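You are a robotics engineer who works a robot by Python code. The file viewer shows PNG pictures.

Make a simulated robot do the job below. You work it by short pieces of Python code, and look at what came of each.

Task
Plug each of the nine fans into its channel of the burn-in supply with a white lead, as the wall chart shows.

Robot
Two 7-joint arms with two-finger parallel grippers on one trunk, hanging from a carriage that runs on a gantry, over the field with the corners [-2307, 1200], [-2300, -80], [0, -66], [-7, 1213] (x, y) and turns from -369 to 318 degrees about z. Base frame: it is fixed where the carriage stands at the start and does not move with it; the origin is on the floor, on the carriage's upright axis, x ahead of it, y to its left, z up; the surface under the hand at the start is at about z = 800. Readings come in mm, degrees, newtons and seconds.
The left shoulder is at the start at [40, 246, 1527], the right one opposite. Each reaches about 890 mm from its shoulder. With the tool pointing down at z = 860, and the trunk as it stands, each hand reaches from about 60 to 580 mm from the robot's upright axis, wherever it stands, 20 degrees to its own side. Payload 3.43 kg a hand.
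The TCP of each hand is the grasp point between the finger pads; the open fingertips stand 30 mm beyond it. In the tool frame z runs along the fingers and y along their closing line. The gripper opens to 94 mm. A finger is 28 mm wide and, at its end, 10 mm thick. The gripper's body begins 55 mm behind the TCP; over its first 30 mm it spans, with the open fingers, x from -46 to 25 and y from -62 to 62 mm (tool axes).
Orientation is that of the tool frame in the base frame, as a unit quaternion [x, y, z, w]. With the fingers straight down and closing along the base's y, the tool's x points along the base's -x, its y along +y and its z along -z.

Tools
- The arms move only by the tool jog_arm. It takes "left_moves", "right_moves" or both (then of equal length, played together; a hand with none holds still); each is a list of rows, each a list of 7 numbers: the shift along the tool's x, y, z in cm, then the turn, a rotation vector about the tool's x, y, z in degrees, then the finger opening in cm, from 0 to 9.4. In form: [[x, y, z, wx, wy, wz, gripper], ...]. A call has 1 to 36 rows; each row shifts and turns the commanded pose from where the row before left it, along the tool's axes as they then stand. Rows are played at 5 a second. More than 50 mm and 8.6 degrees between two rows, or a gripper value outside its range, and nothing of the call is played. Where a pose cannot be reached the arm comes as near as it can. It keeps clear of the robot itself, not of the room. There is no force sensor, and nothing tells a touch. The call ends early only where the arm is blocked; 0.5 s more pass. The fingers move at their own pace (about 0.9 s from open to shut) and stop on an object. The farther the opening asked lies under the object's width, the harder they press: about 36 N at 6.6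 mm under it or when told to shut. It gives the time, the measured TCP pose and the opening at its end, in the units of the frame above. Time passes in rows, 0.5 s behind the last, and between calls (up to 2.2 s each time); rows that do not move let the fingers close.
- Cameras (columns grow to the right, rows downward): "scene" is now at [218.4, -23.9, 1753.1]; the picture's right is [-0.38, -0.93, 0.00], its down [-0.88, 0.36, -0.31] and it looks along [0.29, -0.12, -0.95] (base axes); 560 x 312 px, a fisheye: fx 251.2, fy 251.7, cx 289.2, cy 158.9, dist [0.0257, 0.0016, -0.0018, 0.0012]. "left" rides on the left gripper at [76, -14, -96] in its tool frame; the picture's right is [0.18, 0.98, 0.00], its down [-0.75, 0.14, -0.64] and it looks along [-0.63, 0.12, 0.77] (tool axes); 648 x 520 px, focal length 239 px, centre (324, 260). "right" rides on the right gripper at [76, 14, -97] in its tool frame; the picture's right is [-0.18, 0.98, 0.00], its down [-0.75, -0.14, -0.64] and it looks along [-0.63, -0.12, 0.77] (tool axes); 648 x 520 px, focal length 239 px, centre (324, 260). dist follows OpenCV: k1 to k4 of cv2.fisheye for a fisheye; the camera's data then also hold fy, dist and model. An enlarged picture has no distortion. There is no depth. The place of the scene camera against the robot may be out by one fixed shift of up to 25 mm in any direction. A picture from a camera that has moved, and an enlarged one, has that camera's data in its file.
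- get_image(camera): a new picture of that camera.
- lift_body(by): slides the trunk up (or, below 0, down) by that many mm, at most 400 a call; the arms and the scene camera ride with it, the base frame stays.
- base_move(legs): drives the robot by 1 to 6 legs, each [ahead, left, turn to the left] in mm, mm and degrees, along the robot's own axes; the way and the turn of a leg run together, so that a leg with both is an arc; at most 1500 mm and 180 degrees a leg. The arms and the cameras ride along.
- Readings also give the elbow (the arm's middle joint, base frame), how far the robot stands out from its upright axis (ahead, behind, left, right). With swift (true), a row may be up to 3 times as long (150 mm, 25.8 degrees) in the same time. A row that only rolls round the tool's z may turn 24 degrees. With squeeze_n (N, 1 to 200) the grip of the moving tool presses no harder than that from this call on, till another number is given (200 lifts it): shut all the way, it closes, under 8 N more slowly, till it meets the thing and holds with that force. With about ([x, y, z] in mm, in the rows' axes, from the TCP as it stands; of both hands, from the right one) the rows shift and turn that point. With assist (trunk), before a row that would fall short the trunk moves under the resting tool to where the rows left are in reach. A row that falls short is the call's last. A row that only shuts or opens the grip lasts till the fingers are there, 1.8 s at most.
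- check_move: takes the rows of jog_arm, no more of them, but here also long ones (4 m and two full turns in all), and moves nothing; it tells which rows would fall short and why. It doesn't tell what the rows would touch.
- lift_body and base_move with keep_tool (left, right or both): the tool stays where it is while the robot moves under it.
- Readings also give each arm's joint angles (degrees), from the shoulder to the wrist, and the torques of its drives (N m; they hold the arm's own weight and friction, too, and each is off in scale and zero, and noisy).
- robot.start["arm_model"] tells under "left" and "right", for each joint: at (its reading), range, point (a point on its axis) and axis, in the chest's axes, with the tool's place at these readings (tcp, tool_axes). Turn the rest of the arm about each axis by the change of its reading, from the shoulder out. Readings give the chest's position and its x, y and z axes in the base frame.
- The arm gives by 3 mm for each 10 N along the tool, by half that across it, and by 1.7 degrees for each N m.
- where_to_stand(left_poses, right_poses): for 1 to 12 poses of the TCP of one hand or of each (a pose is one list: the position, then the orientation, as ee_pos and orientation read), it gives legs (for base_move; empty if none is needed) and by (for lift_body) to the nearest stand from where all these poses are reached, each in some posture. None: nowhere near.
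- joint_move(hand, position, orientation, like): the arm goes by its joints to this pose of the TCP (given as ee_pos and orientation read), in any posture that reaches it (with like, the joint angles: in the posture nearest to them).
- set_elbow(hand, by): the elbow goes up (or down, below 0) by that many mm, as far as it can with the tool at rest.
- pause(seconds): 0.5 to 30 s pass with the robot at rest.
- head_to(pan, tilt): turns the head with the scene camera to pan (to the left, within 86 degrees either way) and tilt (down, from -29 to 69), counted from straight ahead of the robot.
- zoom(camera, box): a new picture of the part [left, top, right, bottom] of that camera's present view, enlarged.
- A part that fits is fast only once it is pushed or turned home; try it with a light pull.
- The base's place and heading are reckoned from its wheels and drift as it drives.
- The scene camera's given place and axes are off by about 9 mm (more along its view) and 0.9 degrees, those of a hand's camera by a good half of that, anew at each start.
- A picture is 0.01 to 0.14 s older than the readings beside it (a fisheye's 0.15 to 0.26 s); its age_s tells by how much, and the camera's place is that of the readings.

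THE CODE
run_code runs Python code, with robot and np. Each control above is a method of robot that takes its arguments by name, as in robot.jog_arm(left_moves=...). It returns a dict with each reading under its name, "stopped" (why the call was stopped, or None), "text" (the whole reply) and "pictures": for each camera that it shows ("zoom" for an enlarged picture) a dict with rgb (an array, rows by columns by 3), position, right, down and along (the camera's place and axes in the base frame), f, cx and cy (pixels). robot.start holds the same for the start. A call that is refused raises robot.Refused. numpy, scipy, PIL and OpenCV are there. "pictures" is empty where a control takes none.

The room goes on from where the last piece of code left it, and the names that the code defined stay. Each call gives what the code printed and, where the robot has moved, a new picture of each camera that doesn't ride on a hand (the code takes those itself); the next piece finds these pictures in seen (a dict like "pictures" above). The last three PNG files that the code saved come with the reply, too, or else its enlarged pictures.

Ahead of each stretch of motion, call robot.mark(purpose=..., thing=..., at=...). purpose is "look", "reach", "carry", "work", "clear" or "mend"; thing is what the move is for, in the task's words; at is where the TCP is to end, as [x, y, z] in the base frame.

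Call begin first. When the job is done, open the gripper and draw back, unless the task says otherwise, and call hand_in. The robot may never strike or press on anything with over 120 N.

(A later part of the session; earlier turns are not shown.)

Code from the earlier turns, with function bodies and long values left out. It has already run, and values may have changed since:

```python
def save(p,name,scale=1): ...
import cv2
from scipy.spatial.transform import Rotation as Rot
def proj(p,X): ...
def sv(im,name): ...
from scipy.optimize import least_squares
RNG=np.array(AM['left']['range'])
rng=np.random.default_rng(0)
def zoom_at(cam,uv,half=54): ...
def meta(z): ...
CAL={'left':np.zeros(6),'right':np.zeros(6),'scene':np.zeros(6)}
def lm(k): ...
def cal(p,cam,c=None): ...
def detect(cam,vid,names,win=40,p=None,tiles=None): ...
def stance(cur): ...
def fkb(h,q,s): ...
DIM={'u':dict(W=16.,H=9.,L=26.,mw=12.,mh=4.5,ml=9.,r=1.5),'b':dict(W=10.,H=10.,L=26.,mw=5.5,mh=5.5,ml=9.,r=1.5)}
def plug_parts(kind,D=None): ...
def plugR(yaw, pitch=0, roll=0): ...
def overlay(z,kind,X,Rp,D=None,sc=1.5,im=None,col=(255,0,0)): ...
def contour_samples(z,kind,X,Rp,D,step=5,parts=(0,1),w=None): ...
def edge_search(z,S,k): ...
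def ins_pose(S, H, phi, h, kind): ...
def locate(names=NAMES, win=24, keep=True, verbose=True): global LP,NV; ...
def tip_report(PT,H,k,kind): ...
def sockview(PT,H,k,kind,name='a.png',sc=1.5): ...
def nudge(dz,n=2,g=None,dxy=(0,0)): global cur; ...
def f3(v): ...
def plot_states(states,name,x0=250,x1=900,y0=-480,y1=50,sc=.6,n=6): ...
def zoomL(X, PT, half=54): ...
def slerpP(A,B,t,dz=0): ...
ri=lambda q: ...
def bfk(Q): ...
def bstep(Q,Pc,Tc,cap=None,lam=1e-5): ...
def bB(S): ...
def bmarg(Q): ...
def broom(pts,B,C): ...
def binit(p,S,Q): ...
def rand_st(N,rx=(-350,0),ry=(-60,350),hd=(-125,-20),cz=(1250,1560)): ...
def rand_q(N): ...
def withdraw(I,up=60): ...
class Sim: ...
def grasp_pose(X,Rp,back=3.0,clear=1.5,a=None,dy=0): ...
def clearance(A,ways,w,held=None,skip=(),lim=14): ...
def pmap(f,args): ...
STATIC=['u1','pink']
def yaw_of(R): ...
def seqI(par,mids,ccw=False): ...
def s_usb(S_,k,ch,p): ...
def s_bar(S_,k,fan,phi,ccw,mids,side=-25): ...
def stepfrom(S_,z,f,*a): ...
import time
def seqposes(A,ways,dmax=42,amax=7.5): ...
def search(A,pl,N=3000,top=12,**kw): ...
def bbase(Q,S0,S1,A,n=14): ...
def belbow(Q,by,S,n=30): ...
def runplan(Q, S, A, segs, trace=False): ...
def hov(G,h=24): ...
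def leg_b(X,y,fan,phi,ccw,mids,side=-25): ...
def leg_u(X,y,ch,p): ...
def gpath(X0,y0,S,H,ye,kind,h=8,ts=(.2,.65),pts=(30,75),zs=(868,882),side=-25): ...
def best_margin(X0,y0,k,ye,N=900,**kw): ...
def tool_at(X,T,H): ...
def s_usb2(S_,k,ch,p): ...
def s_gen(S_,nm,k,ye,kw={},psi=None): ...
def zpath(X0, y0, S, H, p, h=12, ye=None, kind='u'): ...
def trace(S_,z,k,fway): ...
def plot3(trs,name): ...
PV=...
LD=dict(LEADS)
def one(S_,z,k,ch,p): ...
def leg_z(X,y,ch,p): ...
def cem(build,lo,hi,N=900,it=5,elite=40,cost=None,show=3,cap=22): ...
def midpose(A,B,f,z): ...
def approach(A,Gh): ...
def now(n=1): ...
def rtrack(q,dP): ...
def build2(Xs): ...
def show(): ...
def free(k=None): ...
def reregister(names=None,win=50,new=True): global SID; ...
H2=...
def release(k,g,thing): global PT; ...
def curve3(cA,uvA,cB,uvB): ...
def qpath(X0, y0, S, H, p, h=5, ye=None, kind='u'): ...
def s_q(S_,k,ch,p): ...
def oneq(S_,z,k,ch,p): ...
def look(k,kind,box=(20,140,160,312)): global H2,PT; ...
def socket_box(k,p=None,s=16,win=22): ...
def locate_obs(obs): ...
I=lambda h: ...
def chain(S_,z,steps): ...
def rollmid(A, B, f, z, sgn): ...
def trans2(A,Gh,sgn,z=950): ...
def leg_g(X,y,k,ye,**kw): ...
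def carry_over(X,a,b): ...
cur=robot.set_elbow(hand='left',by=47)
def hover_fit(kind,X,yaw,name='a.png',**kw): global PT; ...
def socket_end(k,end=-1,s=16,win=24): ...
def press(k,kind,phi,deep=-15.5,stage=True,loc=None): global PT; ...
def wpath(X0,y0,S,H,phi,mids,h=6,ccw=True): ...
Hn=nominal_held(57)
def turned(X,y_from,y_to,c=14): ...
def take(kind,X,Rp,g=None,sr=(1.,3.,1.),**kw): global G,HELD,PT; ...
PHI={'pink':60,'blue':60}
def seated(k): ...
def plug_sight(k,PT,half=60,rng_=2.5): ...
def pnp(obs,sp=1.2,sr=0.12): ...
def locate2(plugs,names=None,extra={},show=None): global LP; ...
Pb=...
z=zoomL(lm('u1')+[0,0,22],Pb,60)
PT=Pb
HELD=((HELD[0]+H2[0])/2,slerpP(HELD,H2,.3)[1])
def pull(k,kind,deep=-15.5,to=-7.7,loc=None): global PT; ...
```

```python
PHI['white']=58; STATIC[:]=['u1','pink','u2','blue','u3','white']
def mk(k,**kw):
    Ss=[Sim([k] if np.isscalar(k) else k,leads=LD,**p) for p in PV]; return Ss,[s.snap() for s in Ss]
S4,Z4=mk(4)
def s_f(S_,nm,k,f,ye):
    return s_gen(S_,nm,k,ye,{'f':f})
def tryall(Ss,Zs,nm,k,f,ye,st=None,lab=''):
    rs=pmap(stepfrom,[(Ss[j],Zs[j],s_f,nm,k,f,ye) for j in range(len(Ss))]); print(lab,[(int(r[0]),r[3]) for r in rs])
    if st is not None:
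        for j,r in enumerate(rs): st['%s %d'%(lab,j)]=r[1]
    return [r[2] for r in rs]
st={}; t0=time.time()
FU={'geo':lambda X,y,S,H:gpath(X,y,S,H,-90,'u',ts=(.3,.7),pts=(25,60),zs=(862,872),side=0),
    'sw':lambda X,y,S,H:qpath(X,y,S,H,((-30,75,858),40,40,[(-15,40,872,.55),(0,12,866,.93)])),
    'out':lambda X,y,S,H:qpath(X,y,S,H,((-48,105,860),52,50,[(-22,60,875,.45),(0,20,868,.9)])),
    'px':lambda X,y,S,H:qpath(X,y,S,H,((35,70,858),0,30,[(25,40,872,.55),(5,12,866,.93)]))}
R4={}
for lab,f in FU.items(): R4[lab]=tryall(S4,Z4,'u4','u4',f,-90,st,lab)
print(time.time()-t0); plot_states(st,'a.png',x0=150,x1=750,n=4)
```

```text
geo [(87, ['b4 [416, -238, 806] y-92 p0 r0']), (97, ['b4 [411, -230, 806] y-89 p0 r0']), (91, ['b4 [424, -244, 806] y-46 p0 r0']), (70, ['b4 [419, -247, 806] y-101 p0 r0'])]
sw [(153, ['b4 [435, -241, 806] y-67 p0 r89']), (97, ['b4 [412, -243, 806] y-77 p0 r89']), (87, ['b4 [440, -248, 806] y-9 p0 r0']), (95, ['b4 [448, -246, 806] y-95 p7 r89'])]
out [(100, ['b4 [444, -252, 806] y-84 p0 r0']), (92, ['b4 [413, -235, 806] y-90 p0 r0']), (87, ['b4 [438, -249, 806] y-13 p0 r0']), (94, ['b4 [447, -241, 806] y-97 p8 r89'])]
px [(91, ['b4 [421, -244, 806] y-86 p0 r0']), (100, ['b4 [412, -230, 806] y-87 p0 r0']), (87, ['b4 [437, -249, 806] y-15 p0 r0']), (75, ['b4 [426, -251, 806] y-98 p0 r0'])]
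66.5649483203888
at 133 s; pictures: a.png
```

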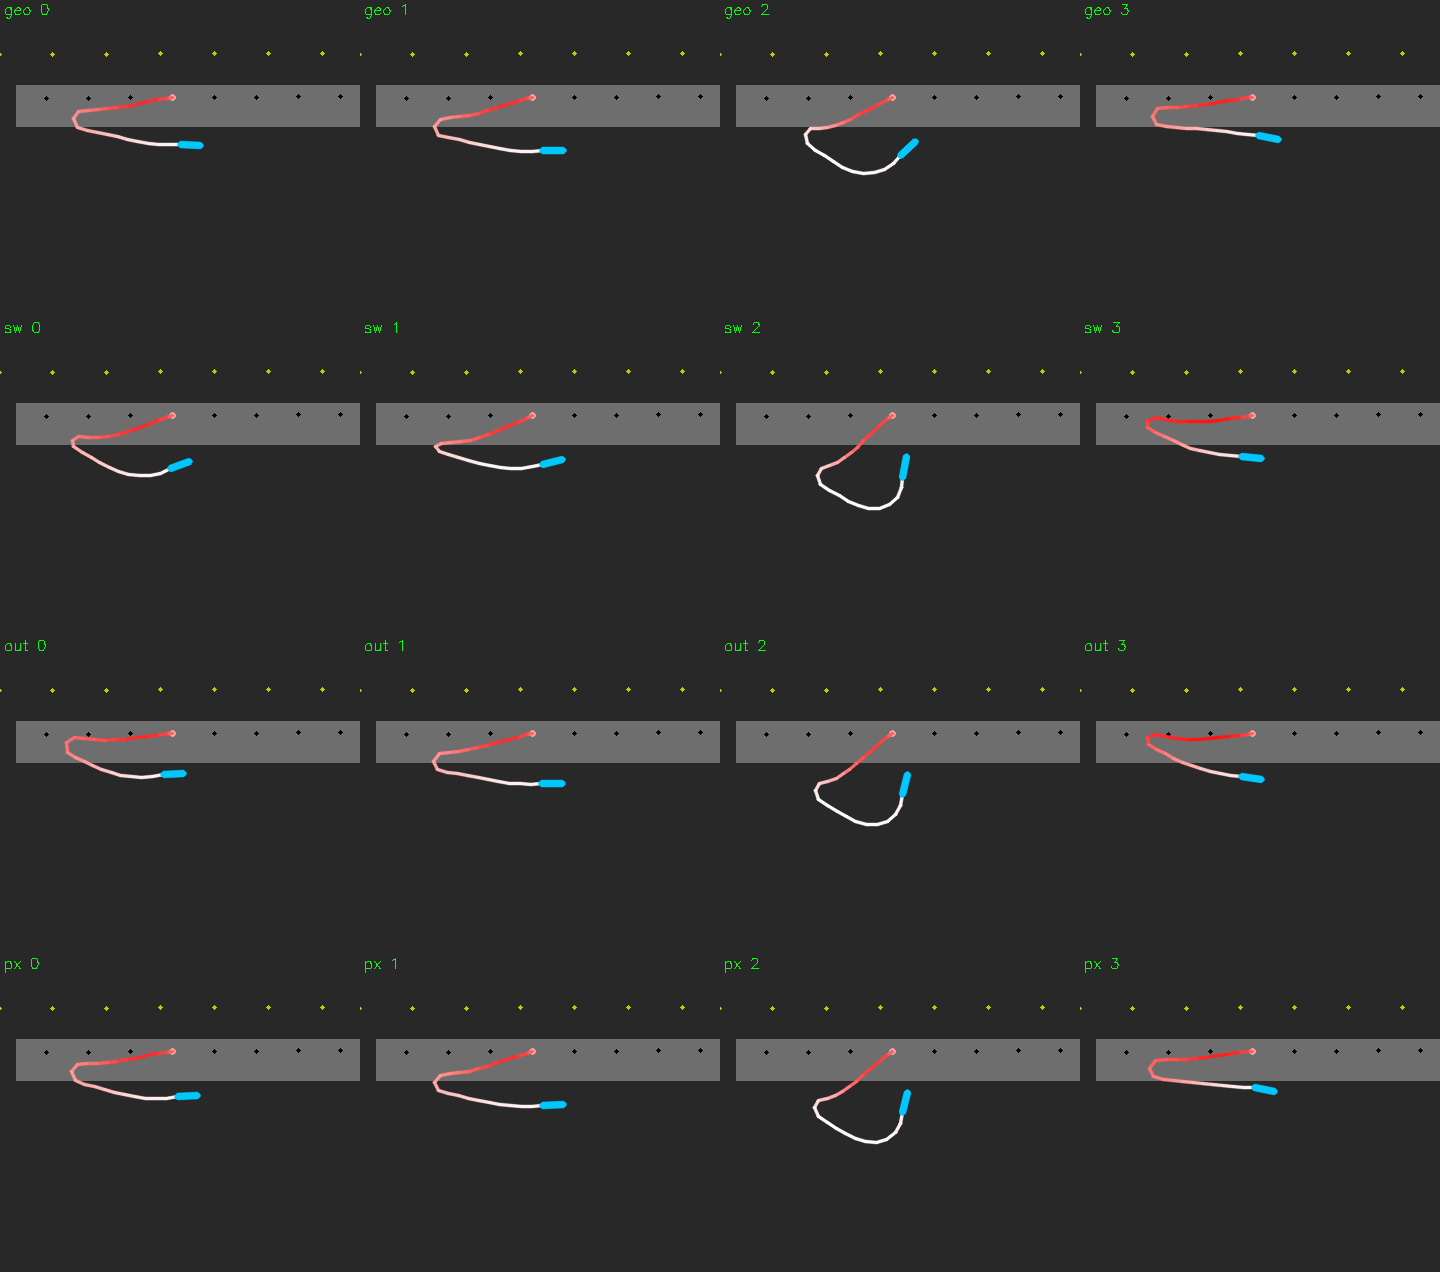

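```python
PV=[PV[0],PV[3]] if len(PV)==4 and not 'PV4' in globals() and (globals().__setitem__('PV4',list(PV)) or True) else PV
S4,Z4=mk(4); st={}; t0=time.time()
FU={'w1':lambda X,y,S,H:qpath(X,y,S,H,((-95,95,858),65,40,[(-70,45,875,.5),(-15,12,868,.92)])),
    'w2':lambda X,y,S,H:qpath(X,y,S,H,((-70,70,870),80,50,[(-55,25,880,.5),(-15,8,868,.92)])),
    'w3':lambda X,y,S,H:qpath(X,y,S,H,((-60,140,850),70,30,[(-60,60,875,.45),(-15,12,868,.92)]))}
for lab,f in FU.items(): R4[lab]=tryall(S4,Z4,'u4','u4',f,-90,st,lab)
for fan in ('yellow','green','orange'):
    for ye in (210,-150):
        R4[fan,ye]=tryall(S4,Z4,'b4',fan,lambda X,y,S,H:gpath(X,y,S,H,ye,'b',zs=(872,885)),ye,st,fan+str(ye))
print(time.time()-t0); plot_states(st,'a.png',x0=150,x1=750,n=4,y1=-50)
```

```text
w1 [(134, ['b4 [452, -249, 806] y71 p0 r90']), (136, ['b4 [455, -255, 800] y45 p89 r92'])]
w2 [(130, ['b4 [457, -247, 806] y74 p0 r90']), (121, ['b4 [463, -258, 801] y37 p83 r90'])]
w3 [(132, ['b4 [451, -250, 806] y73 p0 r90']), (136, ['b4 [453, -253, 800] y59 p89 r108'])]
yellow210 [(174, ['u4 [508, -246, 805] y93 p1 r0']), (156, ['u4 [525, -230, 806] y137 p37 r-89'])]
yellow-150 [(120, ['u4 [482, -247, 805] y-88 p0 r0']), (116, ['u4 [512, -249, 805] y-99 p21 r0'])]
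green210 [(127, ['u4 [508, -240, 805] y97 p0 r0']), (123, ['u4 [525, -240, 805] y105 p0 r0'])]
green-150 [(92, ['u4 [493, -254, 805] y62 p0 r0']), (167, ['u4 [515, -257, 808] y96 p18 r90'])]
orange210 [(123, ['u4 [476, -247, 805] y99 p0 r0']), (123, ['u4 [454, -254, 805] y98 p0 r0'])]
orange-150 [(102, ['u4 [497, -253, 805] y74 p0 r0']), (101, ['u4 [521, -250, 805] y93 p0 r0'])]
69.717036485672
at 133 s; pictures: a.png
```

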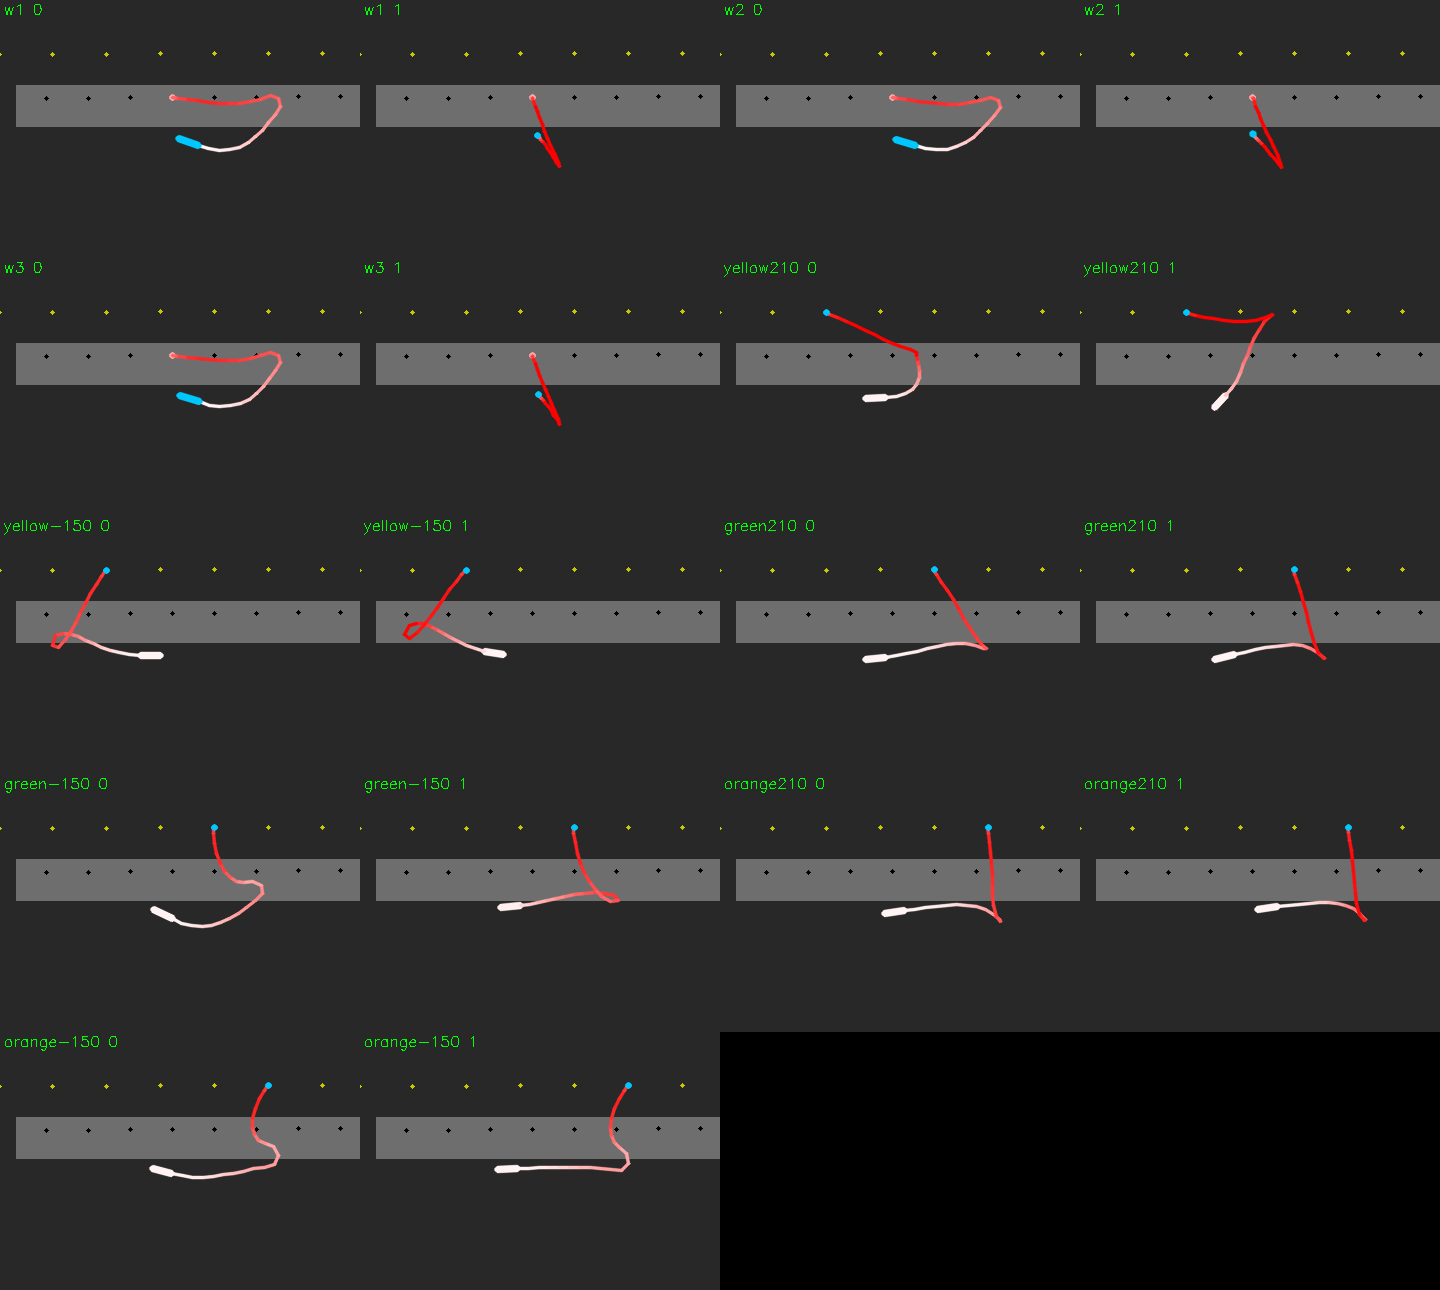

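```python
for y_ in (-248,-254,-258):
  for yg in (72,60):
    Xg=turned(np.array([455,y_,806.]),72,yg); Gx=grasp_pose(Xg,plugR(yg),a=57); print(y_,yg,{k:v for k,v in clearance(hov(Gx),[Gx],19).items() if k[1]!='bench'})
PV=[PV4[0],PV4[1]]; S4,Z4=mk(4); res4=[]; t0=time.time()
def rndp():
    P1=(rng.uniform(-110,-40),rng.uniform(70,150),rng.uniform(825,870)); return (tuple(np.round(P1)),round(rng.uniform(35,85)),round(rng.uniform(5,55)),[(round(rng.uniform(-90,-20)),round(rng.uniform(25,90)),round(rng.uniform(868,900)),round(rng.uniform(.3,.6),2)),(-12,12,868,.92)])
def fin(S_,z,nm,k,f,ye):
    S_.restore(z); n=s_f(S_,nm,k,f,ye); X,R=S_.plug(('b' if nm[0]=='u' else 'u')+nm[1:]); return ri(X)[:2]+[int(yaw_of(R)),int(np.degrees(np.arcsin(-R[2,0])))]
while time.time()-t0<150:
    p=rndp(); r=pmap(fin,[(S4[j],Z4[j],'u4','u4',lambda X,y,S,H:qpath(X,y,S,H,p),-90) for j in range(2)]); res4.append((p,r)); print([int(v) for v in p[0]],p[1:3],p[3][0],r)
```

```text
-248 72 {('finger', 'strip'): (1.8, 0.67), ('body', 'strip'): (-2.1, 0.67)}
-248 60 {('finger', 'strip'): (1.4, 0.67), ('body', 'strip'): (11.5, 0.67)}
-254 72 {('finger', 'strip'): (-4.2, 0.67), ('body', 'strip'): (-2.1, 0.67)}
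-254 60 {('finger', 'strip'): (-4.6, 0.67), ('body', 'strip'): (6.7, 0.67)}
-258 72 {('finger', 'strip'): (-8.2, 0.67), ('body', 'strip'): (-2.1, 0.67)}
-258 60 {('finger', 'strip'): (-8.6, 0.67), ('body', 'strip'): (2.7, 0.67)}
[-67, 149, 849] (59, 22) (-53, 52, 899, 0.31) [[452, -247, 66, 0], [461, -239, 74, 0]]
[-100, 120, 833] (58, 33) (-41, 69, 875, 0.35) [[448, -252, 71, 0], [456, -244, 62, 0]]
[-78, 129, 856] (47, 35) (-72, 80, 885, 0.6) [[449, -248, 12, 0], [458, -241, 71, 0]]
[-67, 143, 840] (56, 28) (-60, 83, 875, 0.31) [[447, -252, 72, 0], [457, -240, 67, 0]]
[-102, 121, 866] (43, 10) (-28, 85, 898, 0.57) [[440, -251, -83, 0], [412, -229, -98, 0]]
[-86, 137, 842] (63, 9) (-58, 71, 887, 0.51) [[446, -253, 71, 0], [455, -242, 62, 0]]
[-108, 94, 868] (66, 42) (-87, 78, 875, 0.42) [[450, -253, 75, 0], [456, -244, 64, 0]]
[-62, 143, 831] (37, 35) (-46, 76, 889, 0.36) [[440, -249, -83, 0], [457, -235, 76, 0]]
[-92, 138, 852] (44, 45) (-88, 52, 899, 0.33) [[448, -252, 71, 0], [457, -243, 67, 0]]
[-100, 93, 832] (60, 52) (-76, 86, 897, 0.55) [[449, -253, 74, 0], [457, -243, 68, 0]]
[-79, 98, 868] (44, 53) (-69, 64, 876, 0.54) [[445, -253, 65, 0], [455, -245, 62, 0]]
[-105, 91, 835] (70, 41) (-60, 35, 881, 0.31) [[458, -244, 74, 0], [462, -238, 83, 0]]
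[-85, 95, 826] (40, 7) (-39, 34, 874, 0.54) [[447, -250, 66, 0], [460, -246, 66, 0]]
[-87, 95, 867] (44, 20) (-53, 47, 878, 0.5) [[447, -251, 71, 0], [456, -244, 61, 0]]
[-83, 138, 829] (71, 13) (-61, 31, 887, 0.59) [[453, -246, 68, 0], [460, -238, 75, 0]]
[-96, 99, 846] (36, 48) (-64, 88, 892, 0.5) [[444, -250, 63, 0], [456, -243, 67, 0]]
[-89, 136, 843] (59, 12) (-47, 32, 900, 0.35) [[456, -245, 69, 0], [464, -236, 83, 0]]
[-94, 143, 862] (43, 27) (-32, 61, 874, 0.46) [[441, -252, -82, 0], [410, -236, -75, 0]]
at 133 s; pictures: none, as the robot has not moved
```

```python
PQ4=((-88,100,848),62,35,[(-55,34,885,.33),(-12,12,868,.92)])
S456,Z456=mk([4,5,6]); st={}; t0=time.time()
Za=tryall(S456,Z456,'u4','u4',lambda X,y,S,H:qpath(X,y,S,H,PQ4),-90,st,'U4')
mY=[((495,-245,880),.25,35),((555,-290,905),.7,78),((566,-362,875),.97,90)]
Zb=tryall(S456,Za,'b4','yellow',lambda X,y,S,H:wpath(X,y,S,H,60,mY),210,st,'B4')
plot_states(st,'a.png',x0=150,x1=750,n=4); print(time.time()-t0)
XU=np.array([475.5,-248.5,805.5]); GU=grasp_pose(XU,plugR(3.5),a=57); cU=qpath(XU,3.5,lm('u4'),Hn,PQ4)+[ins_pose(lm('u4'),Hn,0,-12,'u')]
r=search(hov(GU),[GU]+seqposes(GU,cU),N=4000,top=6,rx=(-500,0))
XB=np.array([458,-243,806.]); GB=grasp_pose(XB,plugR(63),a=57); cB=wpath(XB,63,lm('yellow'),Hn,60,mY)+[ins_pose(lm('yellow'),Hn,60,-12,'b')]
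print(clearance(GB,cB[:-1],11,Hn)); r=search(hov(GB),[GB]+seqposes(GB,cB),N=4000,top=6,rx=(-500,0))
```

```text
U4 [(148, ['b4 [442, -253, 806] y26 p1 r90', 'u5 [395, -203, 805] y8 p0 r0', 'b5 [362, -200, 806] y-5 p0 r0', 'u6 [347, -255, 805] y8 p0 r0', 'b6 [313, -258, 806] y7 p0 r0']), (148, ['b4 [444, -252, 806] y30 p5 r90', 'u5 [395, -203, 805] y9 p0 r0', 'b5 [362, -200, 806] y-5 p0 r0', 'u6 [347, -255, 805] y8 p0 r0', 'b6 [313, -258, 806] y7 p0 r0'])]
B4 [(99, ['u5 [395, -203, 805] y9 p0 r0', 'b5 [362, -200, 806] y-5 p0 r0', 'u6 [347, -255, 805] y8 p0 r0', 'b6 [313, -258, 806] y7 p0 r0']), (99, ['u5 [395, -203, 805] y9 p0 r0', 'b5 [362, -200, 806] y-6 p0 r0', 'u6 [347, -255, 805] y8 p0 r0', 'b6 [313, -258, 806] y7 p0 r0'])]
45.42346167564392
22 st [-38, 338, -121, 1418] q0 [20, 71, -125, 64, 55, -33, -53] end [59, 55, -120, 39, -54, -3, -149] sp 8
20 st [-247, 298, -102, 1304] q0 [39, 29, 116, 53, -29, -72, 105] end [35, 44, 2, 34, -5, -69, 80] sp 8
19 st [-300, 161, -93, 1327] q0 [46, 38, 121, 46, 32, -78, 36] end [51, 19, 68, 41, 55, -22, -29] sp 8
18 st [-45, 346, -125, 1384] q0 [19, 77, -127, 69, 59, -34, -52] end [58, 66, -110, 47, -58, -10, -154] sp 8
17 st [-216, 127, -102, 1332] q0 [40, 30, 125, 71, 44, -96, 25] end [45, 5, 81, 77, 56, -27, -45] sp 6
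15 st [-104, 344, -119, 1372] q0 [26, 76, -131, 62, 55, -25, -49] end [65, 57, -124, 36, -54, 1, -157] sp 9
{('finger', 'bench'): (11.4, 0.0), ('finger', 'strip'): (11.3, 0.01), ('plug', 'bench'): (9.5, 0.0), ('plug', 'fan'): (6.4, 0.99)}
35 st [-225, 111, -104, 1350] q0 [-19, 88, -59, 97, 11, -64, -28] end [27, 80, -91, 45, -1, 12, 129] sp 13
31 st [-183, -19, -92, 1497] q0 [17, 59, -110, 73, 32, -65, -38] end [9, 56, -51, 33, -7, 8, 93] sp 7
30 st [-56, 227, -107, 1460] q0 [7, 57, -67, 78, 13, -74, -47] end [21, 24, 64, 37, -3, -36, -18] sp 11
30 st [-206, 43, -104, 1386] q0 [-19, 80, -70, 95, 35, -66, -42] end [15, 82, -91, 55, 11, 5, 134] sp 13
29 st [-135, -38, -105, 1470] q0 [11, 62, -118, 85, 37, -79, -24] end [-2, 76, -88, 61, 23, -10, 136] sp 7
29 st [-86, 121, -112, 1490] q0 [5, 62, -87, 81, 4, -75, -14] end [-12, 64, -44, 48, -1, -4, 116] sp 8
at 133 s; pictures: a.png
```

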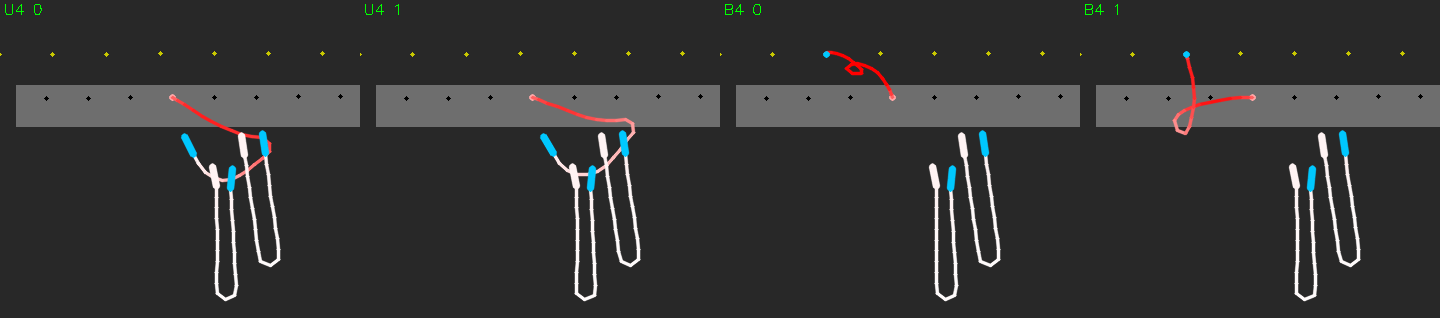

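```python
W0=withdraw(PT,85); W1=withdraw(cU[-1],85); t0=time.time()
XB=np.array([445,-251,806.]); GB=grasp_pose(XB,plugR(35),a=57)
for f in (.5,):
  M0=rollmid(W0,hov(GU),f,960,0)
  for s2,ccw in ((1,True),(-1,True),(-1,False)):
    cB=wpath(XB,35,lm('yellow'),Hn,60,mY,ccw=ccw)+[ins_pose(lm('yellow'),Hn,60,-12,'b')]; a2,b2=trans2(W1,hov(GB),s2,z=965)
    def build(Xs):
        n=len(Xs); Q_,S_=now(n)
        return runplan(Q_,S_,PT,[('p',[W0,M0]),('b',Xs[:,:4]),('e',Xs[:,4]),('p',approach(M0,hov(GU))+[GU]),('p',cU),('p',[W1]),('e',Xs[:,5]),('p',a2+b2+[GB]),('p',cB)],True)
    print(f,s2,ccw); xb,qs=cem(build,[-380,-45,-115,1341,-120,-60],[-100,330,-60,1342,40,120],N=350,it=4,show=2,elite=25); print([ri(q) for q in qs])
print(time.time()-t0)
```

```text
0.5 1 True
[-148, 268, -110, 1342, -50, -60] [14, 16, 99, 11, 11, 24, 99, 11, 12] end [45, 44, 99, 21, 27, -32, -79]
[-168, 230, -102, 1342, -71, -8] [14, 16, 99, 17, 17, 12, 99, 11, 11] end [50, 38, 92, 22, 27, -32, -80]
[[37, 9, 84, 93, 53, -100, -37], [52, 40, 105, 58, 40, -65, -29], [41, 34, 101, 63, 12, -72, 6], [50, 32, 136, 69, 34, -80, 27], [59, 13, 96, 59, 50, -3, -44], [66, 6, 89, 75, 59, -5, -53], [52, 9, 69, 70, 73, -22, -40], [-19, 5, 50, 90, -4, -25, -160], [45, 44, 99, 21, 27, -32, -79]]
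0.5 -1 True
[-200, -32, -93, 1341, -8, 103] [14, 14, 99, 1, 6, 6, 99, 1, 1] end [155, 89, 140, 74, 2, 0, 121]
[-195, -16, -92, 1341, -10, 107] [14, 14, 99, 3, 8, 9, 99, 0, 0] end [162, 93, 144, 73, -7, -1, 113]
[[37, 9, 84, 93, 53, -100, -37], [36, 32, 100, 73, 48, -95, -39], [37, 29, 104, 77, 25, -96, -21], [28, 25, 124, 71, 52, -108, 13], [29, -10, 74, 99, 56, -44, -46], [34, -9, 67, 112, 78, -43, -68], [60, -13, 93, 115, 56, -31, -80], [51, 29, 145, 93, 69, -92, -11], [155, 89, 140, 74, 2, 0, 121]]
0.5 -1 False
[-292, -45, -76, 1341, -30, -21] [14, 15, 99, 19, 15, 14, 99, 9, 9] end [35, 33, 54, 30, -18, -51, -30]
[-298, -45, -76, 1342, -31, -21] [14, 15, 99, 20, 14, 13, 99, 8, 10] end [37, 35, 53, 25, -17, -48, -31]
[[37, 9, 84, 93, 53, -100, -37], [55, 38, 90, 38, 35, -72, -30], [49, 34, 88, 44, 12, -78, -7], [41, 30, 115, 47, 41, -88, 22], [39, -5, 63, 76, 52, -35, -44], [42, -8, 57, 89, 70, -39, -60], [37, -4, 48, 88, 74, -45, -55], [65, 18, 137, 83, 28, -76, 24], [35, 33, 54, 30, -18, -51, -30]]
49.82112717628479
at 133 s; pictures: none, as the robot has not moved
```

```python
def free_search(G0,segs,N=2500,it=4,show=2,rx=(-450,0),ry=(-45,500),hd=(-140,-40),cz=(1250,1600)):
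    S=rand_st(N,rx=rx,ry=ry,hd=hd,cz=cz); Q=rng.uniform(RNG[:,0]+15,RNG[:,1]-15,(N,7)); Q[:N//2]=rand_q(N//2); lo=np.array([rx[0],ry[0],hd[0],cz[0]]); hi=np.array([rx[1],ry[1],hd[1],cz[1]])
    for k in range(it):
        Q,ok=binit(G0,S,Q); S,Q=S[ok],Q[ok]; m,Qe,tr=runplan(Q,S,G0,segs,True); sc=m+.1*np.minimum(np.array([t[0] for t in tr]),30).mean(0); o=np.argsort(-sc)[:30]
        if k==it-1: break
        i=o[rng.integers(0,len(o),350)]; f=.7**k; S2=np.clip(S[i]+rng.normal(size=(350,4))*[30,40,5,30]*f,lo,hi); Q2=Q[i]+rng.normal(size=(350,7))*14*f; S=np.vstack([S[o],S2]); Q=np.vstack([Q[o],Q2])
    for i in o[:show]: print('  ',[int(t[0][i]) for t in tr],ri(S[i]),ri(Q[i]),[ri(t[1][i]) for t in tr[1:]])
    return S[o],Q[o],m[o]
t0=time.time(); FS={}
for s2,ccw in ((1,True),(-1,True),(-1,False),(1,False)):
    cB=wpath(XB,35,lm('yellow'),Hn,60,mY,ccw=ccw)+[ins_pose(lm('yellow'),Hn,60,-12,'b')]; a2,b2=trans2(W1,hov(GB),s2,z=965); print(s2,ccw)
    FS[s2,ccw]=free_search(hov(GU),[('p',[GU]),('p',cU),('p',[W1]+a2+b2+[GB]),('p',cB)])
print(time.time()-t0)
```

```text
1 True
   [12, 12, 16, 16] [-189, 140, -95, 1391] [45, 20, 132, 69, 0, -86, 55] [[40, 0, 69, 63, 53, -24, -27], [-23, 11, 36, 84, -5, -13, -156], [46, 31, 95, 28, 22, -36, -83]]
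   [12, 12, 13, 15] [-187, 164, -96, 1389] [45, 20, 132, 68, -6, -85, 62] [[38, 4, 63, 58, 56, -28, -20], [-26, 17, 29, 83, 1, -15, -148], [44, 35, 90, 20, 19, -34, -74]]
-1 True
   [22, 21, 20, 25] [-24, 274, -122, 1469] [10, 61, -125, 56, 62, -41, -51] [[50, 59, -112, 51, -51, -13, -143], [24, 61, -118, 73, 20, -65, -24], [19, 64, -90, 34, -2, 1, 147]]
   [21, 20, 21, 34] [-14, 237, -120, 1500] [3, 55, -118, 50, 62, -39, -54] [[43, 57, -103, 53, -50, -19, -144], [16, 55, -111, 67, 28, -65, -32], [7, 61, -66, 37, -4, -4, 131]]
-1 False
   [17, 16, 11, 14] [-49, 386, -115, 1302] [63, 16, 126, 87, 12, -76, 56] [[64, 21, 83, 33, 64, 3, -22], [67, 0, 133, 92, -19, -39, 97], [31, 42, 44, 29, -6, -47, 3]]
   [18, 15, 10, 15] [-56, 380, -113, 1299] [63, 15, 125, 87, 12, -76, 56] [[64, 20, 81, 33, 65, 3, -21], [66, -2, 131, 92, -18, -39, 97], [33, 42, 42, 28, -6, -47, 3]]
1 False
   [22, -1, 14, -2] [-168, 182, -81, 1296] [46, -1, 107, 77, -58, -79, 126] [[30, 30, -15, 66, -10, -87, 91], [17, 70, -64, 94, 20, -41, -93], [82, 36, -148, 35, 2, 18, -173]]
   [15, -1, 16, -2] [-189, 142, -76, 1306] [38, 2, 98, 69, -68, -72, 140] [[30, 30, -17, 66, -17, -84, 96], [21, 68, -70, 92, 21, -36, -94], [79, 33, -148, 30, 6, 20, -173]]
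53.31689691543579
at 133 s; pictures: none, as the robot has not moved
```

```python
cB=wpath(XB,35,lm('yellow'),Hn,60,mY,ccw=True)+[ins_pose(lm('yellow'),Hn,60,-12,'b')]; a2,b2=trans2(W1,hov(GB),-1,z=965)
Q_,S_=now(); t0=time.time()
print('roll sense of the short way',np.degrees(Rot.from_matrix(W0[1].T@GU[1]).as_rotvec()).round())
# self-motion at candidate stopping poses
def selfmotion(q,S,step=6,n=70):
    out=[]; p0,t0_,_,_=bfk(q[None])
    for sg in (1,-1):
        Q=q[None].copy(); prev=None; L=[]
        for i in range(n):
            p,t,pts,ax=bfk(Q); J=np.concatenate([np.cross(ax,p[:,None]-pts)/300,ax],2); nv=np.linalg.svd(J)[0][:,:,-1]
            nv=nv*(np.sign((nv*prev).sum()) if prev is not None else sg*np.sign(nv[0,2])); prev=nv; Q=Q+nv*step
            for _ in range(2): Q,e,pts=bstep(Q,p0,t0_)
            m=min(bmarg(Q)[0],broom(pts,bB(S[None]),S[None][:,[0,1,3]])[0])
            if m<0: break
            L.append((ri(Q[0]),int(pts[0,3,2]+S[3]),int(m)))
        out.append(L)
    return out[1][::-1]+out[0]
Sn=np.array([[-24,274,-122,1469.]])
for f,sg in ((0,0),(.25,0),(.5,0),(.2,-1),(.2,1)):
    M0=rollmid(W0,hov(GU),f,970,sg); M0=(np.array([560,-230,975.]),M0[1])
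    m,Q,tr=runplan(Q_,S_,PT,[('p',[W0,M0]),('b',Sn)],True); print(f,sg,[int(t[0][0]) for t in tr],ri(Q[0]))
    print('   ',selfmotion(Q[0],Sn[0])[::6])
```

```text
roll sense of the short way [  31.   28. -155.]
0 0 [18, 19] [35, 12, 113, 89, 17, -65, -78]
    [([-66, 45, 39, 89, -20, -25, 97], 1353, 0), ([-49, 30, 50, 88, -31, -32, 75], 1268, 17), ([-32, 18, 65, 87, -38, -42, 53], 1195, 34), ([-15, 10, 80, 87, -38, -52, 28], 1149, 32), ([1, 6, 93, 88, -31, -60, 2], 1135, 29), ([15, 6, 102, 89, -16, -65, -26], 1144, 28), ([26, 8, 108, 90, 2, -66, -54], 1167, 31), ([39, 14, 115, 89, 23, -63, -87], 1211, 32), ([51, 24, 123, 88, 35, -57, -115], 1268, 23), ([65, 37, 134, 87, 39, -47, -142], 1342, 13), ([81, 53, 143, 88, 35, -37, -165], 1415, 3)]
0.25 0 [12, 14] [48, 24, 126, 88, 26, -67, -68]
    [([-64, 39, 39, 88, -15, -18, 129], 1335, 2), ([-48, 25, 53, 87, -29, -24, 108], 1255, 18), ([-30, 15, 69, 86, -39, -34, 87], 1187, 35), ([-12, 9, 86, 85, -45, -45, 66], 1146, 32), ([5, 7, 102, 85, -43, -57, 42], 1137, 30), ([20, 9, 113, 87, -32, -65, 15], 1154, 31), ([31, 12, 119, 88, -14, -69, -13], 1182, 27), ([40, 16, 122, 89, 7, -69, -41], 1214, 24), ([50, 25, 127, 87, 29, -66, -73], 1262, 20), ([60, 37, 134, 86, 42, -58, -101], 1319, 12), ([72, 52, 144, 85, 45, -47, -126], 1386, 2)]
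0.5 0 [4, 6] [53, 34, 134, 84, 40, -70, -53]
    [([-65, 39, 36, 87, -6, -9, 168], 1339, 1), ([-50, 25, 50, 86, -23, -13, 148], 1264, 15), ([-34, 15, 67, 84, -38, -21, 129], 1198, 31), ([-17, 10, 85, 82, -49, -33, 110], 1153, 33), ([1, 9, 104, 81, -55, -48, 90], 1139, 29), ([18, 12, 120, 81, -52, -61, 67], 1154, 27), ([31, 16, 129, 84, -38, -70, 40], 1184, 18), ([39, 19, 131, 86, -16, -74, 13], 1214, 15), ([45, 24, 131, 87, 7, -75, -13], 1241, 15), ([50, 30, 132, 85, 30, -72, -40], 1271, 14), ([57, 42, 139, 82, 50, -64, -71], 1320, 7)]
0.2 -1 [13, 15] [46, 21, 124, 88, 24, -66, -71]
    [([-65, 41, 38, 89, -15, -19, 124], 1345, 0), ([-49, 27, 51, 88, -28, -25, 103], 1263, 16), ([-32, 16, 67, 86, -38, -34, 82], 1192, 34), ([-14, 9, 84, 86, -44, -46, 60], 1148, 32), ([3, 7, 99, 86, -41, -57, 35], 1136, 30), ([18, 8, 111, 88, -30, -64, 8], 1150, 30), ([30, 11, 117, 89, -12, -68, -20], 1177, 30), ([39, 15, 120, 89, 8, -68, -47], 1210, 26), ([49, 24, 126, 88, 30, -65, -80], 1260, 21), ([60, 36, 134, 86, 41, -57, -107], 1320, 13), ([74, 52, 143, 86, 44, -45, -133], 1389, 3)]
0.2 1 [14, 16] [35, 13, 119, 89, -1, -69, -107]
    [([-64, 41, 39, 89, -15, -19, 51], 1341, 1), ([-48, 26, 52, 88, -29, -26, 30], 1259, 17), ([-31, 16, 68, 86, -39, -35, 9], 1189, 34), ([-13, 9, 84, 86, -44, -46, -13], 1147, 32), ([4, 7, 100, 86, -41, -57, -38], 1137, 30), ([19, 8, 111, 88, -29, -65, -65], 1152, 31), ([30, 11, 117, 89, -11, -68, -93], 1179, 30), ([41, 17, 121, 89, 13, -68, -125], 1218, 25), ([50, 25, 126, 87, 31, -64, -153], 1263, 18)]
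at 133 s; pictures: none, as the robot has not moved
```

```python
t0=time.time(); outs={}
for lab,Pm,f,sg in (('a',(700,-340,975),0,0),('b',(560,-260,975),0,0),('c',(560,-260,975),.3,1),('d',(480,-260,975),.6,1),('e',(480,-260,975),.4,-1)):
  M0=(np.array(Pm,float),rollmid(W0,hov(GU),f,970,sg)[1])
  for s1 in ((1,) if sg==1 else (-1,) if sg==-1 else (1,-1)):
    a1,b1=trans2(M0,hov(GU),s1,z=960)
    def build(Xs):
        n=len(Xs); Q_,S_=now(n)
        return runplan(Q_,S_,PT,[('p',[W0,M0]),('e',Xs[:,4]),('b',Xs[:,:4]),('e',Xs[:,5]),('p',a1+b1+[GU]),('p',cU),('p',[W1]+a2+b2+[GB]),('p',cB)],True)
    print(lab,s1); xb,qs=cem(build,[-120,100,-130,1400,-150,0],[0,380,-105,1520,0,300],N=200,it=3,show=1,elite=20); print([ri(q) for q in qs[:5]])
print(time.time()-t0)
```

```text
a 1
[0, 275, -111, 1451, -16, 0] [33, 99, 35, 99, 22, -1, -1, 27] end [21, 21, 59, 42, 1, -38, -13]
[[36, 18, 73, 76, 18, -81, -71], [30, 20, 76, 76, -21, -81, -33], [23, 32, 74, 47, -3, -52, -25], [23, 32, 74, 47, -3, -52, -25], [-28, 22, 23, 70, -6, 6, -150]]
a -1
[-33, 139, -109, 1440, -16, 20] [33, 99, 34, 99, -1, -2, -1, -2] end [74, 50, 148, 69, 19, -24, 173]
[[36, 18, 73, 76, 18, -81, -71], [30, 20, 76, 76, -21, -81, -33], [17, 23, 91, 68, -13, -65, -31], [28, 23, 95, 68, 8, -65, -60], [40, 27, 148, 72, 51, -88, -9]]
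b 1
[-28, 270, -113, 1427, -10, 0] [18, 99, 21, 99, -1, -1, -1, 27] end [21, 22, 70, 46, 2, -42, -23]
[[27, -4, 78, 112, 19, -94, -76], [21, 0, 68, 110, 51, -96, -96], [44, 8, 97, 89, 37, -61, -93], [44, 8, 97, 89, 37, -61, -93], [-10, 3, 73, 68, -45, -11, -173]]
b -1
[-47, 247, -130, 1435, -74, 280] [18, -1, 12, -1, -1, -1, 1, 7] end [161, 105, 118, 48, 7, -2, 152]
[[27, -4, 78, 112, 19, -94, -76], [18, 5, 62, 107, 70, -99, -108], [41, 33, 125, 86, 43, -63, -115], [74, 63, 139, 85, 46, -38, -165], [133, 132, 147, 56, 55, -4, -80]]
c 1
[-25, 256, -106, 1408, -28, 43] [15, 99, 17, 99, -1, -1, -1, 23] end [24, 16, 60, 52, 4, -46, -21]
[[45, -1, 103, 110, -21, -100, -124], [37, -2, 90, 110, 15, -99, -145], [43, 0, 94, 94, 20, -70, -138], [53, 4, 101, 93, 35, -66, -163], [-6, 0, 70, 74, -47, -17, -173]]
d 1
[-6, 277, -113, 1447, -3, 29] [-1, 99, -1, 99, -1, -1, -1, 29] end [20, 22, 64, 43, 1, -39, -17]
[[71, 6, 135, 118, -58, -112, -173], [71, 6, 135, 118, -58, -112, -173], [36, -7, 108, 98, -35, -64, -151], [44, -6, 114, 99, -28, -67, -166], [-9, 3, 69, 66, -41, -8, -173]]
e -1
[-58, 234, -126, 1429, -88, 174] [10, -1, -1, 99, 17, -1, -1, 0] end [168, 104, 114, 50, 5, -3, 149]
[[28, -11, 79, 121, 48, -105, -42], [15, -5, 66, 118, 74, -110, -52], [57, 35, 130, 96, 60, -70, -87], [123, 77, 122, 98, 49, -36, -142], [141, 124, 128, 57, 60, -12, -73]]
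67.05123233795166
at 133 s; pictures: none, as the robot has not moved
```

```python
Sg,Qg,_=FS[-1,True]; print(fkb('left',Qg[0],Sg[0])[2].round(0)[[0,3,5]])
print(selfmotion(Qg[0],Sg[0])[::4])
for pose_,nm in ((W1,'after channel 4'),(W0,'now')):
  for Sx in ([-24,274,-122,1469.],[-100,150,-100,1420.],[-116,-41,-83,1341.]):
    Sx=np.array([Sx]); Q,ok=binit(pose_,np.tile(Sx,(40,1)),rand_q(40)); 
    if ok.any(): print(nm,Sx[0],[(a,b,c) for a,b,c in selfmotion(Q[ok][0],Sx[0])[::7]])
```

```text
[[ 102.  149. 1469.]
 [ 397.  -50. 1279.]
 [ 464.  -54.  957.]]
[([19, 58, -143, 56, 61, -49, -43], 1274, 3), ([7, 61, -120, 56, 61, -39, -53], 1280, 22), ([-3, 62, -101, 57, 60, -31, -60], 1282, 23), ([-14, 61, -82, 58, 58, -24, -67], 1284, 26), ([-24, 60, -64, 59, 55, -17, -75], 1283, 29), ([-32, 56, -45, 61, 50, -9, -83], 1281, 33), ([-39, 51, -27, 63, 43, -2, -92], 1275, 26), ([-43, 44, -11, 65, 34, 4, -103], 1265, 23), ([-44, 36, 4, 67, 23, 9, -115], 1250, 21), ([-43, 28, 17, 68, 11, 12, -128], 1231, 23), ([-39, 21, 30, 68, -2, 12, -141], 1210, 26), ([-34, 14, 43, 68, -15, 11, -154], 1188, 17), ([-28, 9, 56, 66, -28, 7, -167], 1167, 4)]
after channel 4 [ -24.  274. -122. 1469.] [([-5, 44, 19, 69, -72, -79, 170], 1230, 1), ([-9, 35, 28, 76, -48, -87, 141], 1199, 28), ([-12, 32, 27, 81, -17, -89, 114], 1187, 26), ([-11, 30, 22, 81, 15, -89, 87], 1181, 26), ([-7, 29, 17, 77, 45, -87, 60], 1175, 27), ([2, 25, 18, 70, 71, -80, 30], 1167, 13), ([14, 15, 37, 67, 78, -59, 6], 1161, 5), ([28, 6, 61, 70, 72, -36, -11], 1182, 12), ([45, 2, 86, 74, 59, -16, -27], 1231, 24), ([64, 5, 114, 78, 39, 1, -47], 1312, 28), ([79, 15, 136, 81, 16, 9, -67], 1384, 11)]
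after channel 4 [-100.  150. -100. 1420.] [([23, -2, 37, 84, 83, -45, -23], 1116, 1), ([40, -14, 66, 88, 66, -24, -37], 1172, 8), ([59, -17, 93, 91, 48, -11, -51], 1247, 5), ([78, -12, 119, 94, 28, -2, -66], 1332, 10), ([92, 0, 142, 95, 5, 2, -83], 1409, 5)]
after channel 4 [-116.  -41.  -83. 1341.] [([103, 65, -139, 118, -80, -34, -129], 1356, 3)]
now [-100.  150. -100. 1420.] [([33, 56, 66, 2, -10, -35, -30], 1288, 0), ([29, 47, 74, 20, -7, -44, -36], 1243, 17), ([38, 48, 89, 16, 13, -42, -66], 1261, 14)]
now [-116.  -41.  -83. 1341.] [([105, 87, -145, 65, -18, 10, 106], 1324, 1), ([76, 88, -114, 65, -20, 9, 103], 1319, 32), ([48, 88, -84, 64, -22, 9, 102], 1315, 58), ([19, 88, -53, 64, -23, 8, 100], 1310, 59), ([-8, 85, -21, 63, -27, 7, 95], 1298, 56), ([-14, 74, 6, 60, -42, -3, 77], 1245, 42), ([-4, 60, 27, 56, -54, -21, 54], 1179, 29), ([8, 46, 48, 54, -58, -43, 31], 1128, 25), ([19, 35, 65, 58, -50, -63, 5], 1096, 34), ([29, 26, 74, 64, -24, -74, -30], 1088, 41), ([35, 23, 75, 66, 4, -76, -60], 1100, 39), ([44, 23, 77, 63, 31, -72, -90], 1129, 42), ([56, 27, 87, 57, 52, -60, -120], 1182, 32), ([71, 33, 105, 54, 58, -40, -145], 1247, 25), ([87, 41, 125, 56, 53, -18, -168], 1309, 4)]
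at 133 s; pictures: none, as the robot has not moved
```

```python
t0=time.time()
for lab,Pm,f,sg in (('a',(700,-340,975),0,0),('b',(620,-290,975),.2,1),('c',(560,-260,975),.4,1)):
    M0=(np.array(Pm,float),rollmid(W0,hov(GU),f,970,sg)[1]); a1,b1=trans2(M0,hov(GU,30),1,z=960)
    def build(Xs):
        n=len(Xs); Q_,S_=now(n)
        return runplan(Q_,S_,PT,[('p',[W0,M0]),('b',Xs[:,:4]),('p',a1+b1),('e',Xs[:,4]),('p',[GU]),('p',cU),('p',[W1]+a2+b2+[GB]),('p',cB)],True)
    print(lab); xb,qs=cem(build,[-120,100,-135,1400,20],[0,400,-105,1540,200],N=250,it=4,show=2,elite=20); print([ri(q) for q in qs])
print(time.time()-t0)
```

```text
a
[-1, 326, -113, 1433, 189] [33, 28, 2, -1, 43, -1, -1, 11] end [22, 39, 24, 24, -13, -29, 30]
[0, 324, -111, 1434, 170] [33, 27, 3, -1, 48, -1, -1, 9] end [25, 38, 20, 22, -13, -28, 30]
[[36, 18, 73, 76, 18, -81, -71], [39, 41, 83, 30, 18, -43, -54], [-17, 10, 49, 75, -28, -8, -170], [-23, 63, -40, 74, 35, -12, -94], [-18, 57, -41, 66, 34, -8, -95], [43, 43, -55, 30, -57, -46, -173], [7, 58, -72, 74, 33, -55, -71], [22, 39, 24, 24, -13, -29, 30]]
b
[-4, 279, -113, 1447, 109] [22, 24, -1, -1, -1, -1, -1, 30] end [20, 22, 65, 43, 2, -38, -17]
[0, 298, -120, 1454, 20] [22, 23, -1, -1, -1, -1, -1, 30] end [18, 26, 74, 38, 1, -36, -18]
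[[37, 5, 89, 98, -8, -93, -102], [31, 13, 94, 77, 3, -63, -92], [-11, 1, 70, 74, -42, -12, -173], [-11, 1, 70, 74, -42, -12, -173], [-14, 5, 62, 67, -36, -4, -173], [24, 48, -34, 48, -57, -58, -173], [-9, 53, -55, 74, 45, -49, -87], [20, 22, 65, 43, 2, -38, -17]]
c
[-5, 284, -114, 1443, 154] [12, 14, -1, -1, -1, -1, -1, 30] end [21, 22, 65, 42, 2, -39, -17]
[-1, 298, -116, 1440, 140] [12, 14, -1, -1, -1, -1, -1, 31] end [21, 24, 68, 41, 2, -39, -18]
[[51, 3, 111, 108, -34, -102, -140], [33, 3, 103, 90, -16, -67, -123], [-7, 0, 75, 74, -45, -15, -173], [-7, 0, 75, 74, -45, -15, -173], [-12, 4, 65, 67, -38, -6, -173], [24, 48, -33, 48, -58, -58, -173], [-9, 53, -54, 75, 44, -49, -87], [21, 22, 65, 42, 2, -39, -17]]
40.81103849411011
at 133 s; pictures: none, as the robot has not moved
```

```python
t0=time.time(); M0=rollmid(W0,hov(GU),.5,960,0); M0=(np.array([570,-240,965.]),M0[1])
def build(Xs):
    n=len(Xs); Q_,S_=now(n)
    m,Q,tr=runplan(Q_,S_,PT,[('p',[W0,M0]),('b',np.c_[Xs[:,:3],S_[:,3]]),('e',Xs[:,3]),('p',approach(M0,hov(GU))+[GU]),('p',cU),('p',[W1])],True)
    tr[0]=(tr[0][0]+10,tr[0][1]); return np.min([t[0] for t in tr],0)-np.maximum(Q[:,2]-5,0)*.2,Q,tr
xb,qs=cem(build,[-380,50,-110,-130],[-150,330,-70,0],N=300,it=4,show=3,elite=20); print([ri(q) for q in qs]); xU4=xb; qW1=qs[-1]; SW1=np.r_[xb[:3],stance(cur)[3]]
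XU5=np.array([396,-203,805.5]); GU5=grasp_pose(XU5,plugR(8),a=57); W2=withdraw(cB[-1],85); a3,b3=trans2(W2,hov(GU5),-1,z=965)
for s2 in (1,):
    a2,b2=trans2(W1,hov(GB),s2,z=965)
    def build(Xs):
        n=len(Xs); return runplan(np.tile(qW1,(n,1)),np.tile(SW1,(n,1)),W1,[('b',Xs[:,:4]),('e',Xs[:,4]),('p',a2+b2+[GB]),('p',cB),('p',[W2]+a3+b3)],True)
    xb,qs=cem(build,[-250,0,-135,1341,-10],[0,400,-90,1540,150],N=300,it=4,show=3,elite=20); print([ri(q) for q in qs])
print(time.time()-t0)
```

```text
[-221, 154, -85, -84] [17, 9, 99, 30, 9, 22] end [18, 34, -1, 80, 7, -93, 70]
[-219, 160, -87, -84] [17, 9, 99, 29, 9, 22] end [18, 34, 0, 80, 9, -93, 69]
[-219, 167, -89, -86] [17, 9, 99, 27, 10, 22] end [16, 35, 3, 80, 7, -93, 70]
[[31, 6, 85, 102, 52, -108, -36], [57, 21, 88, 63, 43, -73, -32], [30, 26, 78, 60, -52, -67, 74], [40, 14, 116, 59, -41, -77, 103], [20, 32, -3, 64, 7, -78, 72], [18, 34, -1, 80, 7, -93, 70]]
[-118, 223, -103, 1396, -6] [21, 99, 21, 13, 11] end [8, -9, 99, 86, -66, -34, 161]
[-123, 208, -101, 1405, -6] [22, 99, 22, 14, 10] end [5, -9, 95, 84, -65, -32, 161]
[-115, 220, -102, 1401, 1] [21, 99, 21, 14, 10] end [6, -10, 96, 85, -65, -32, 161]
[[3, 35, 8, 84, 15, -94, 77], [3, 35, 8, 84, 15, -94, 77], [-13, 64, -52, 82, 39, -42, -85], [16, 45, 15, 32, -28, -26, 42], [8, -9, 99, 86, -66, -34, 161]]
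20.276456594467163
at 133 s; pictures: none, as the robot has not moved
```

```python
def legU(X,y,k,p): X=np.array([X[0],X[1],805.5]); return grasp_pose(X,plugR(y),a=57),qpath(X,y,lm(k),Hn,p)+[ins_pose(lm(k),Hn,0,-12,'u')]
def legG(X,y,k,ye,**kw): return leg_g(X,y,k,ye,**{'zs':(875,890),**kw})
def link(c,G,s): W=withdraw(c[-1],85); a,b=trans2(W,hov(G),s,z=960); return [W]+a+b+[G]
PQ5=((-48,105,862),52,50,[(-22,60,875,.45),(0,20,868,.9)]); t0=time.time()
G1,c1=legU((396,-203),8,'u6',((-30,105,862),52,50,[(-22,60,875,.45),(0,20,868,.9)])); Gn=grasp_pose(np.array([313,-258,806.]),plugR(8),a=57)
for yb in (100,120):
  G2,c2=legG((372,-190),yb,'black',210)
  for s2,s3 in ((-1,-1),(1,-1)):
    print('A',yb,s2,s3); free_search(hov(G1),[('p',[G1]),('p',c1),('p',link(c1,G2,s2)),('p',c2),('p',link(c2,Gn,s3))],N=1500,it=3,show=1)
G1,c1=legG((313,-258),8,'orange',210); G2,c2=legG((380,-220),90,'u5',270); G2,c2w=legG((380,-220),90,'u5',-90)
for cc,lab in ((c2,'ccw'),(c2w,'cw')):
    print('B',lab); free_search(hov(G1),[('p',[G1]),('p',c1),('p',link(c1,G2,-1)),('p',cc)],N=1500,it=3,show=1)
print(time.time()-t0)
```

```text
A 100 -1 -1
   [38, 4, 5, 2, 14] [-282, 8, -51, 1429] [38, 48, -92, 50, 16, 23, -108] [[70, 3, -134, 39, -51, -15, -167], [50, 17, -103, 43, -40, -66, -6], [23, 16, -54, 74, -6, -51, 53], [17, -1, 50, 48, -53, -33, 139]]
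A 100 1 -1
   [7, 7, 17, 11, 9] [-258, 281, -106, 1376] [42, 24, 138, 68, -26, -78, 85] [[14, 34, 7, 58, 12, -78, 78], [9, 51, -26, 56, -42, -81, -16], [6, 22, 8, 77, -1, -60, 41], [45, 12, 135, 71, -35, -68, 95]]
A 120 -1 -1
   [42, 12, -1, -1, -1] [-312, -33, -57, 1376] [42, 65, -105, 63, 28, 20, -97] [[82, 25, -133, 70, -54, -24, -160], [59, 16, -118, 35, -75, -41, 37], [46, 40, -86, 94, -26, -50, 105], [-1, 18, 28, 68, -55, -12, 173]]
A 120 1 -1
   [14, -1, 5, -1, 16] [-257, 418, -118, 1255] [20, 27, 114, 67, -59, -58, 157] [[30, 53, 8, 38, -27, -79, 107], [42, 52, -23, 13, -32, -85, -35], [18, 48, 5, 65, -43, -59, 88], [25, 16, 103, 75, -47, -54, 152]]
B ccw
   [21, 23, 22, -2] [-80, 470, -138, 1348] [-44, 27, 38, 85, 1, -17, -124] [[29, 29, 75, 48, 26, -44, -29], [53, 24, 124, 54, 23, 29, 141], [171, 118, 148, 14, -53, -52, 150]]
B cw
   [23, 17, 19, 22] [-271, 231, -113, 1446] [-42, 40, 8, 66, 15, 11, -117] [[7, 18, 58, 57, -9, -43, 2], [37, 9, 118, 54, 11, 15, 146], [9, 31, 35, 42, 23, -56, 53]]
54.41683316230774
at 133 s; pictures: none, as the robot has not moved
```

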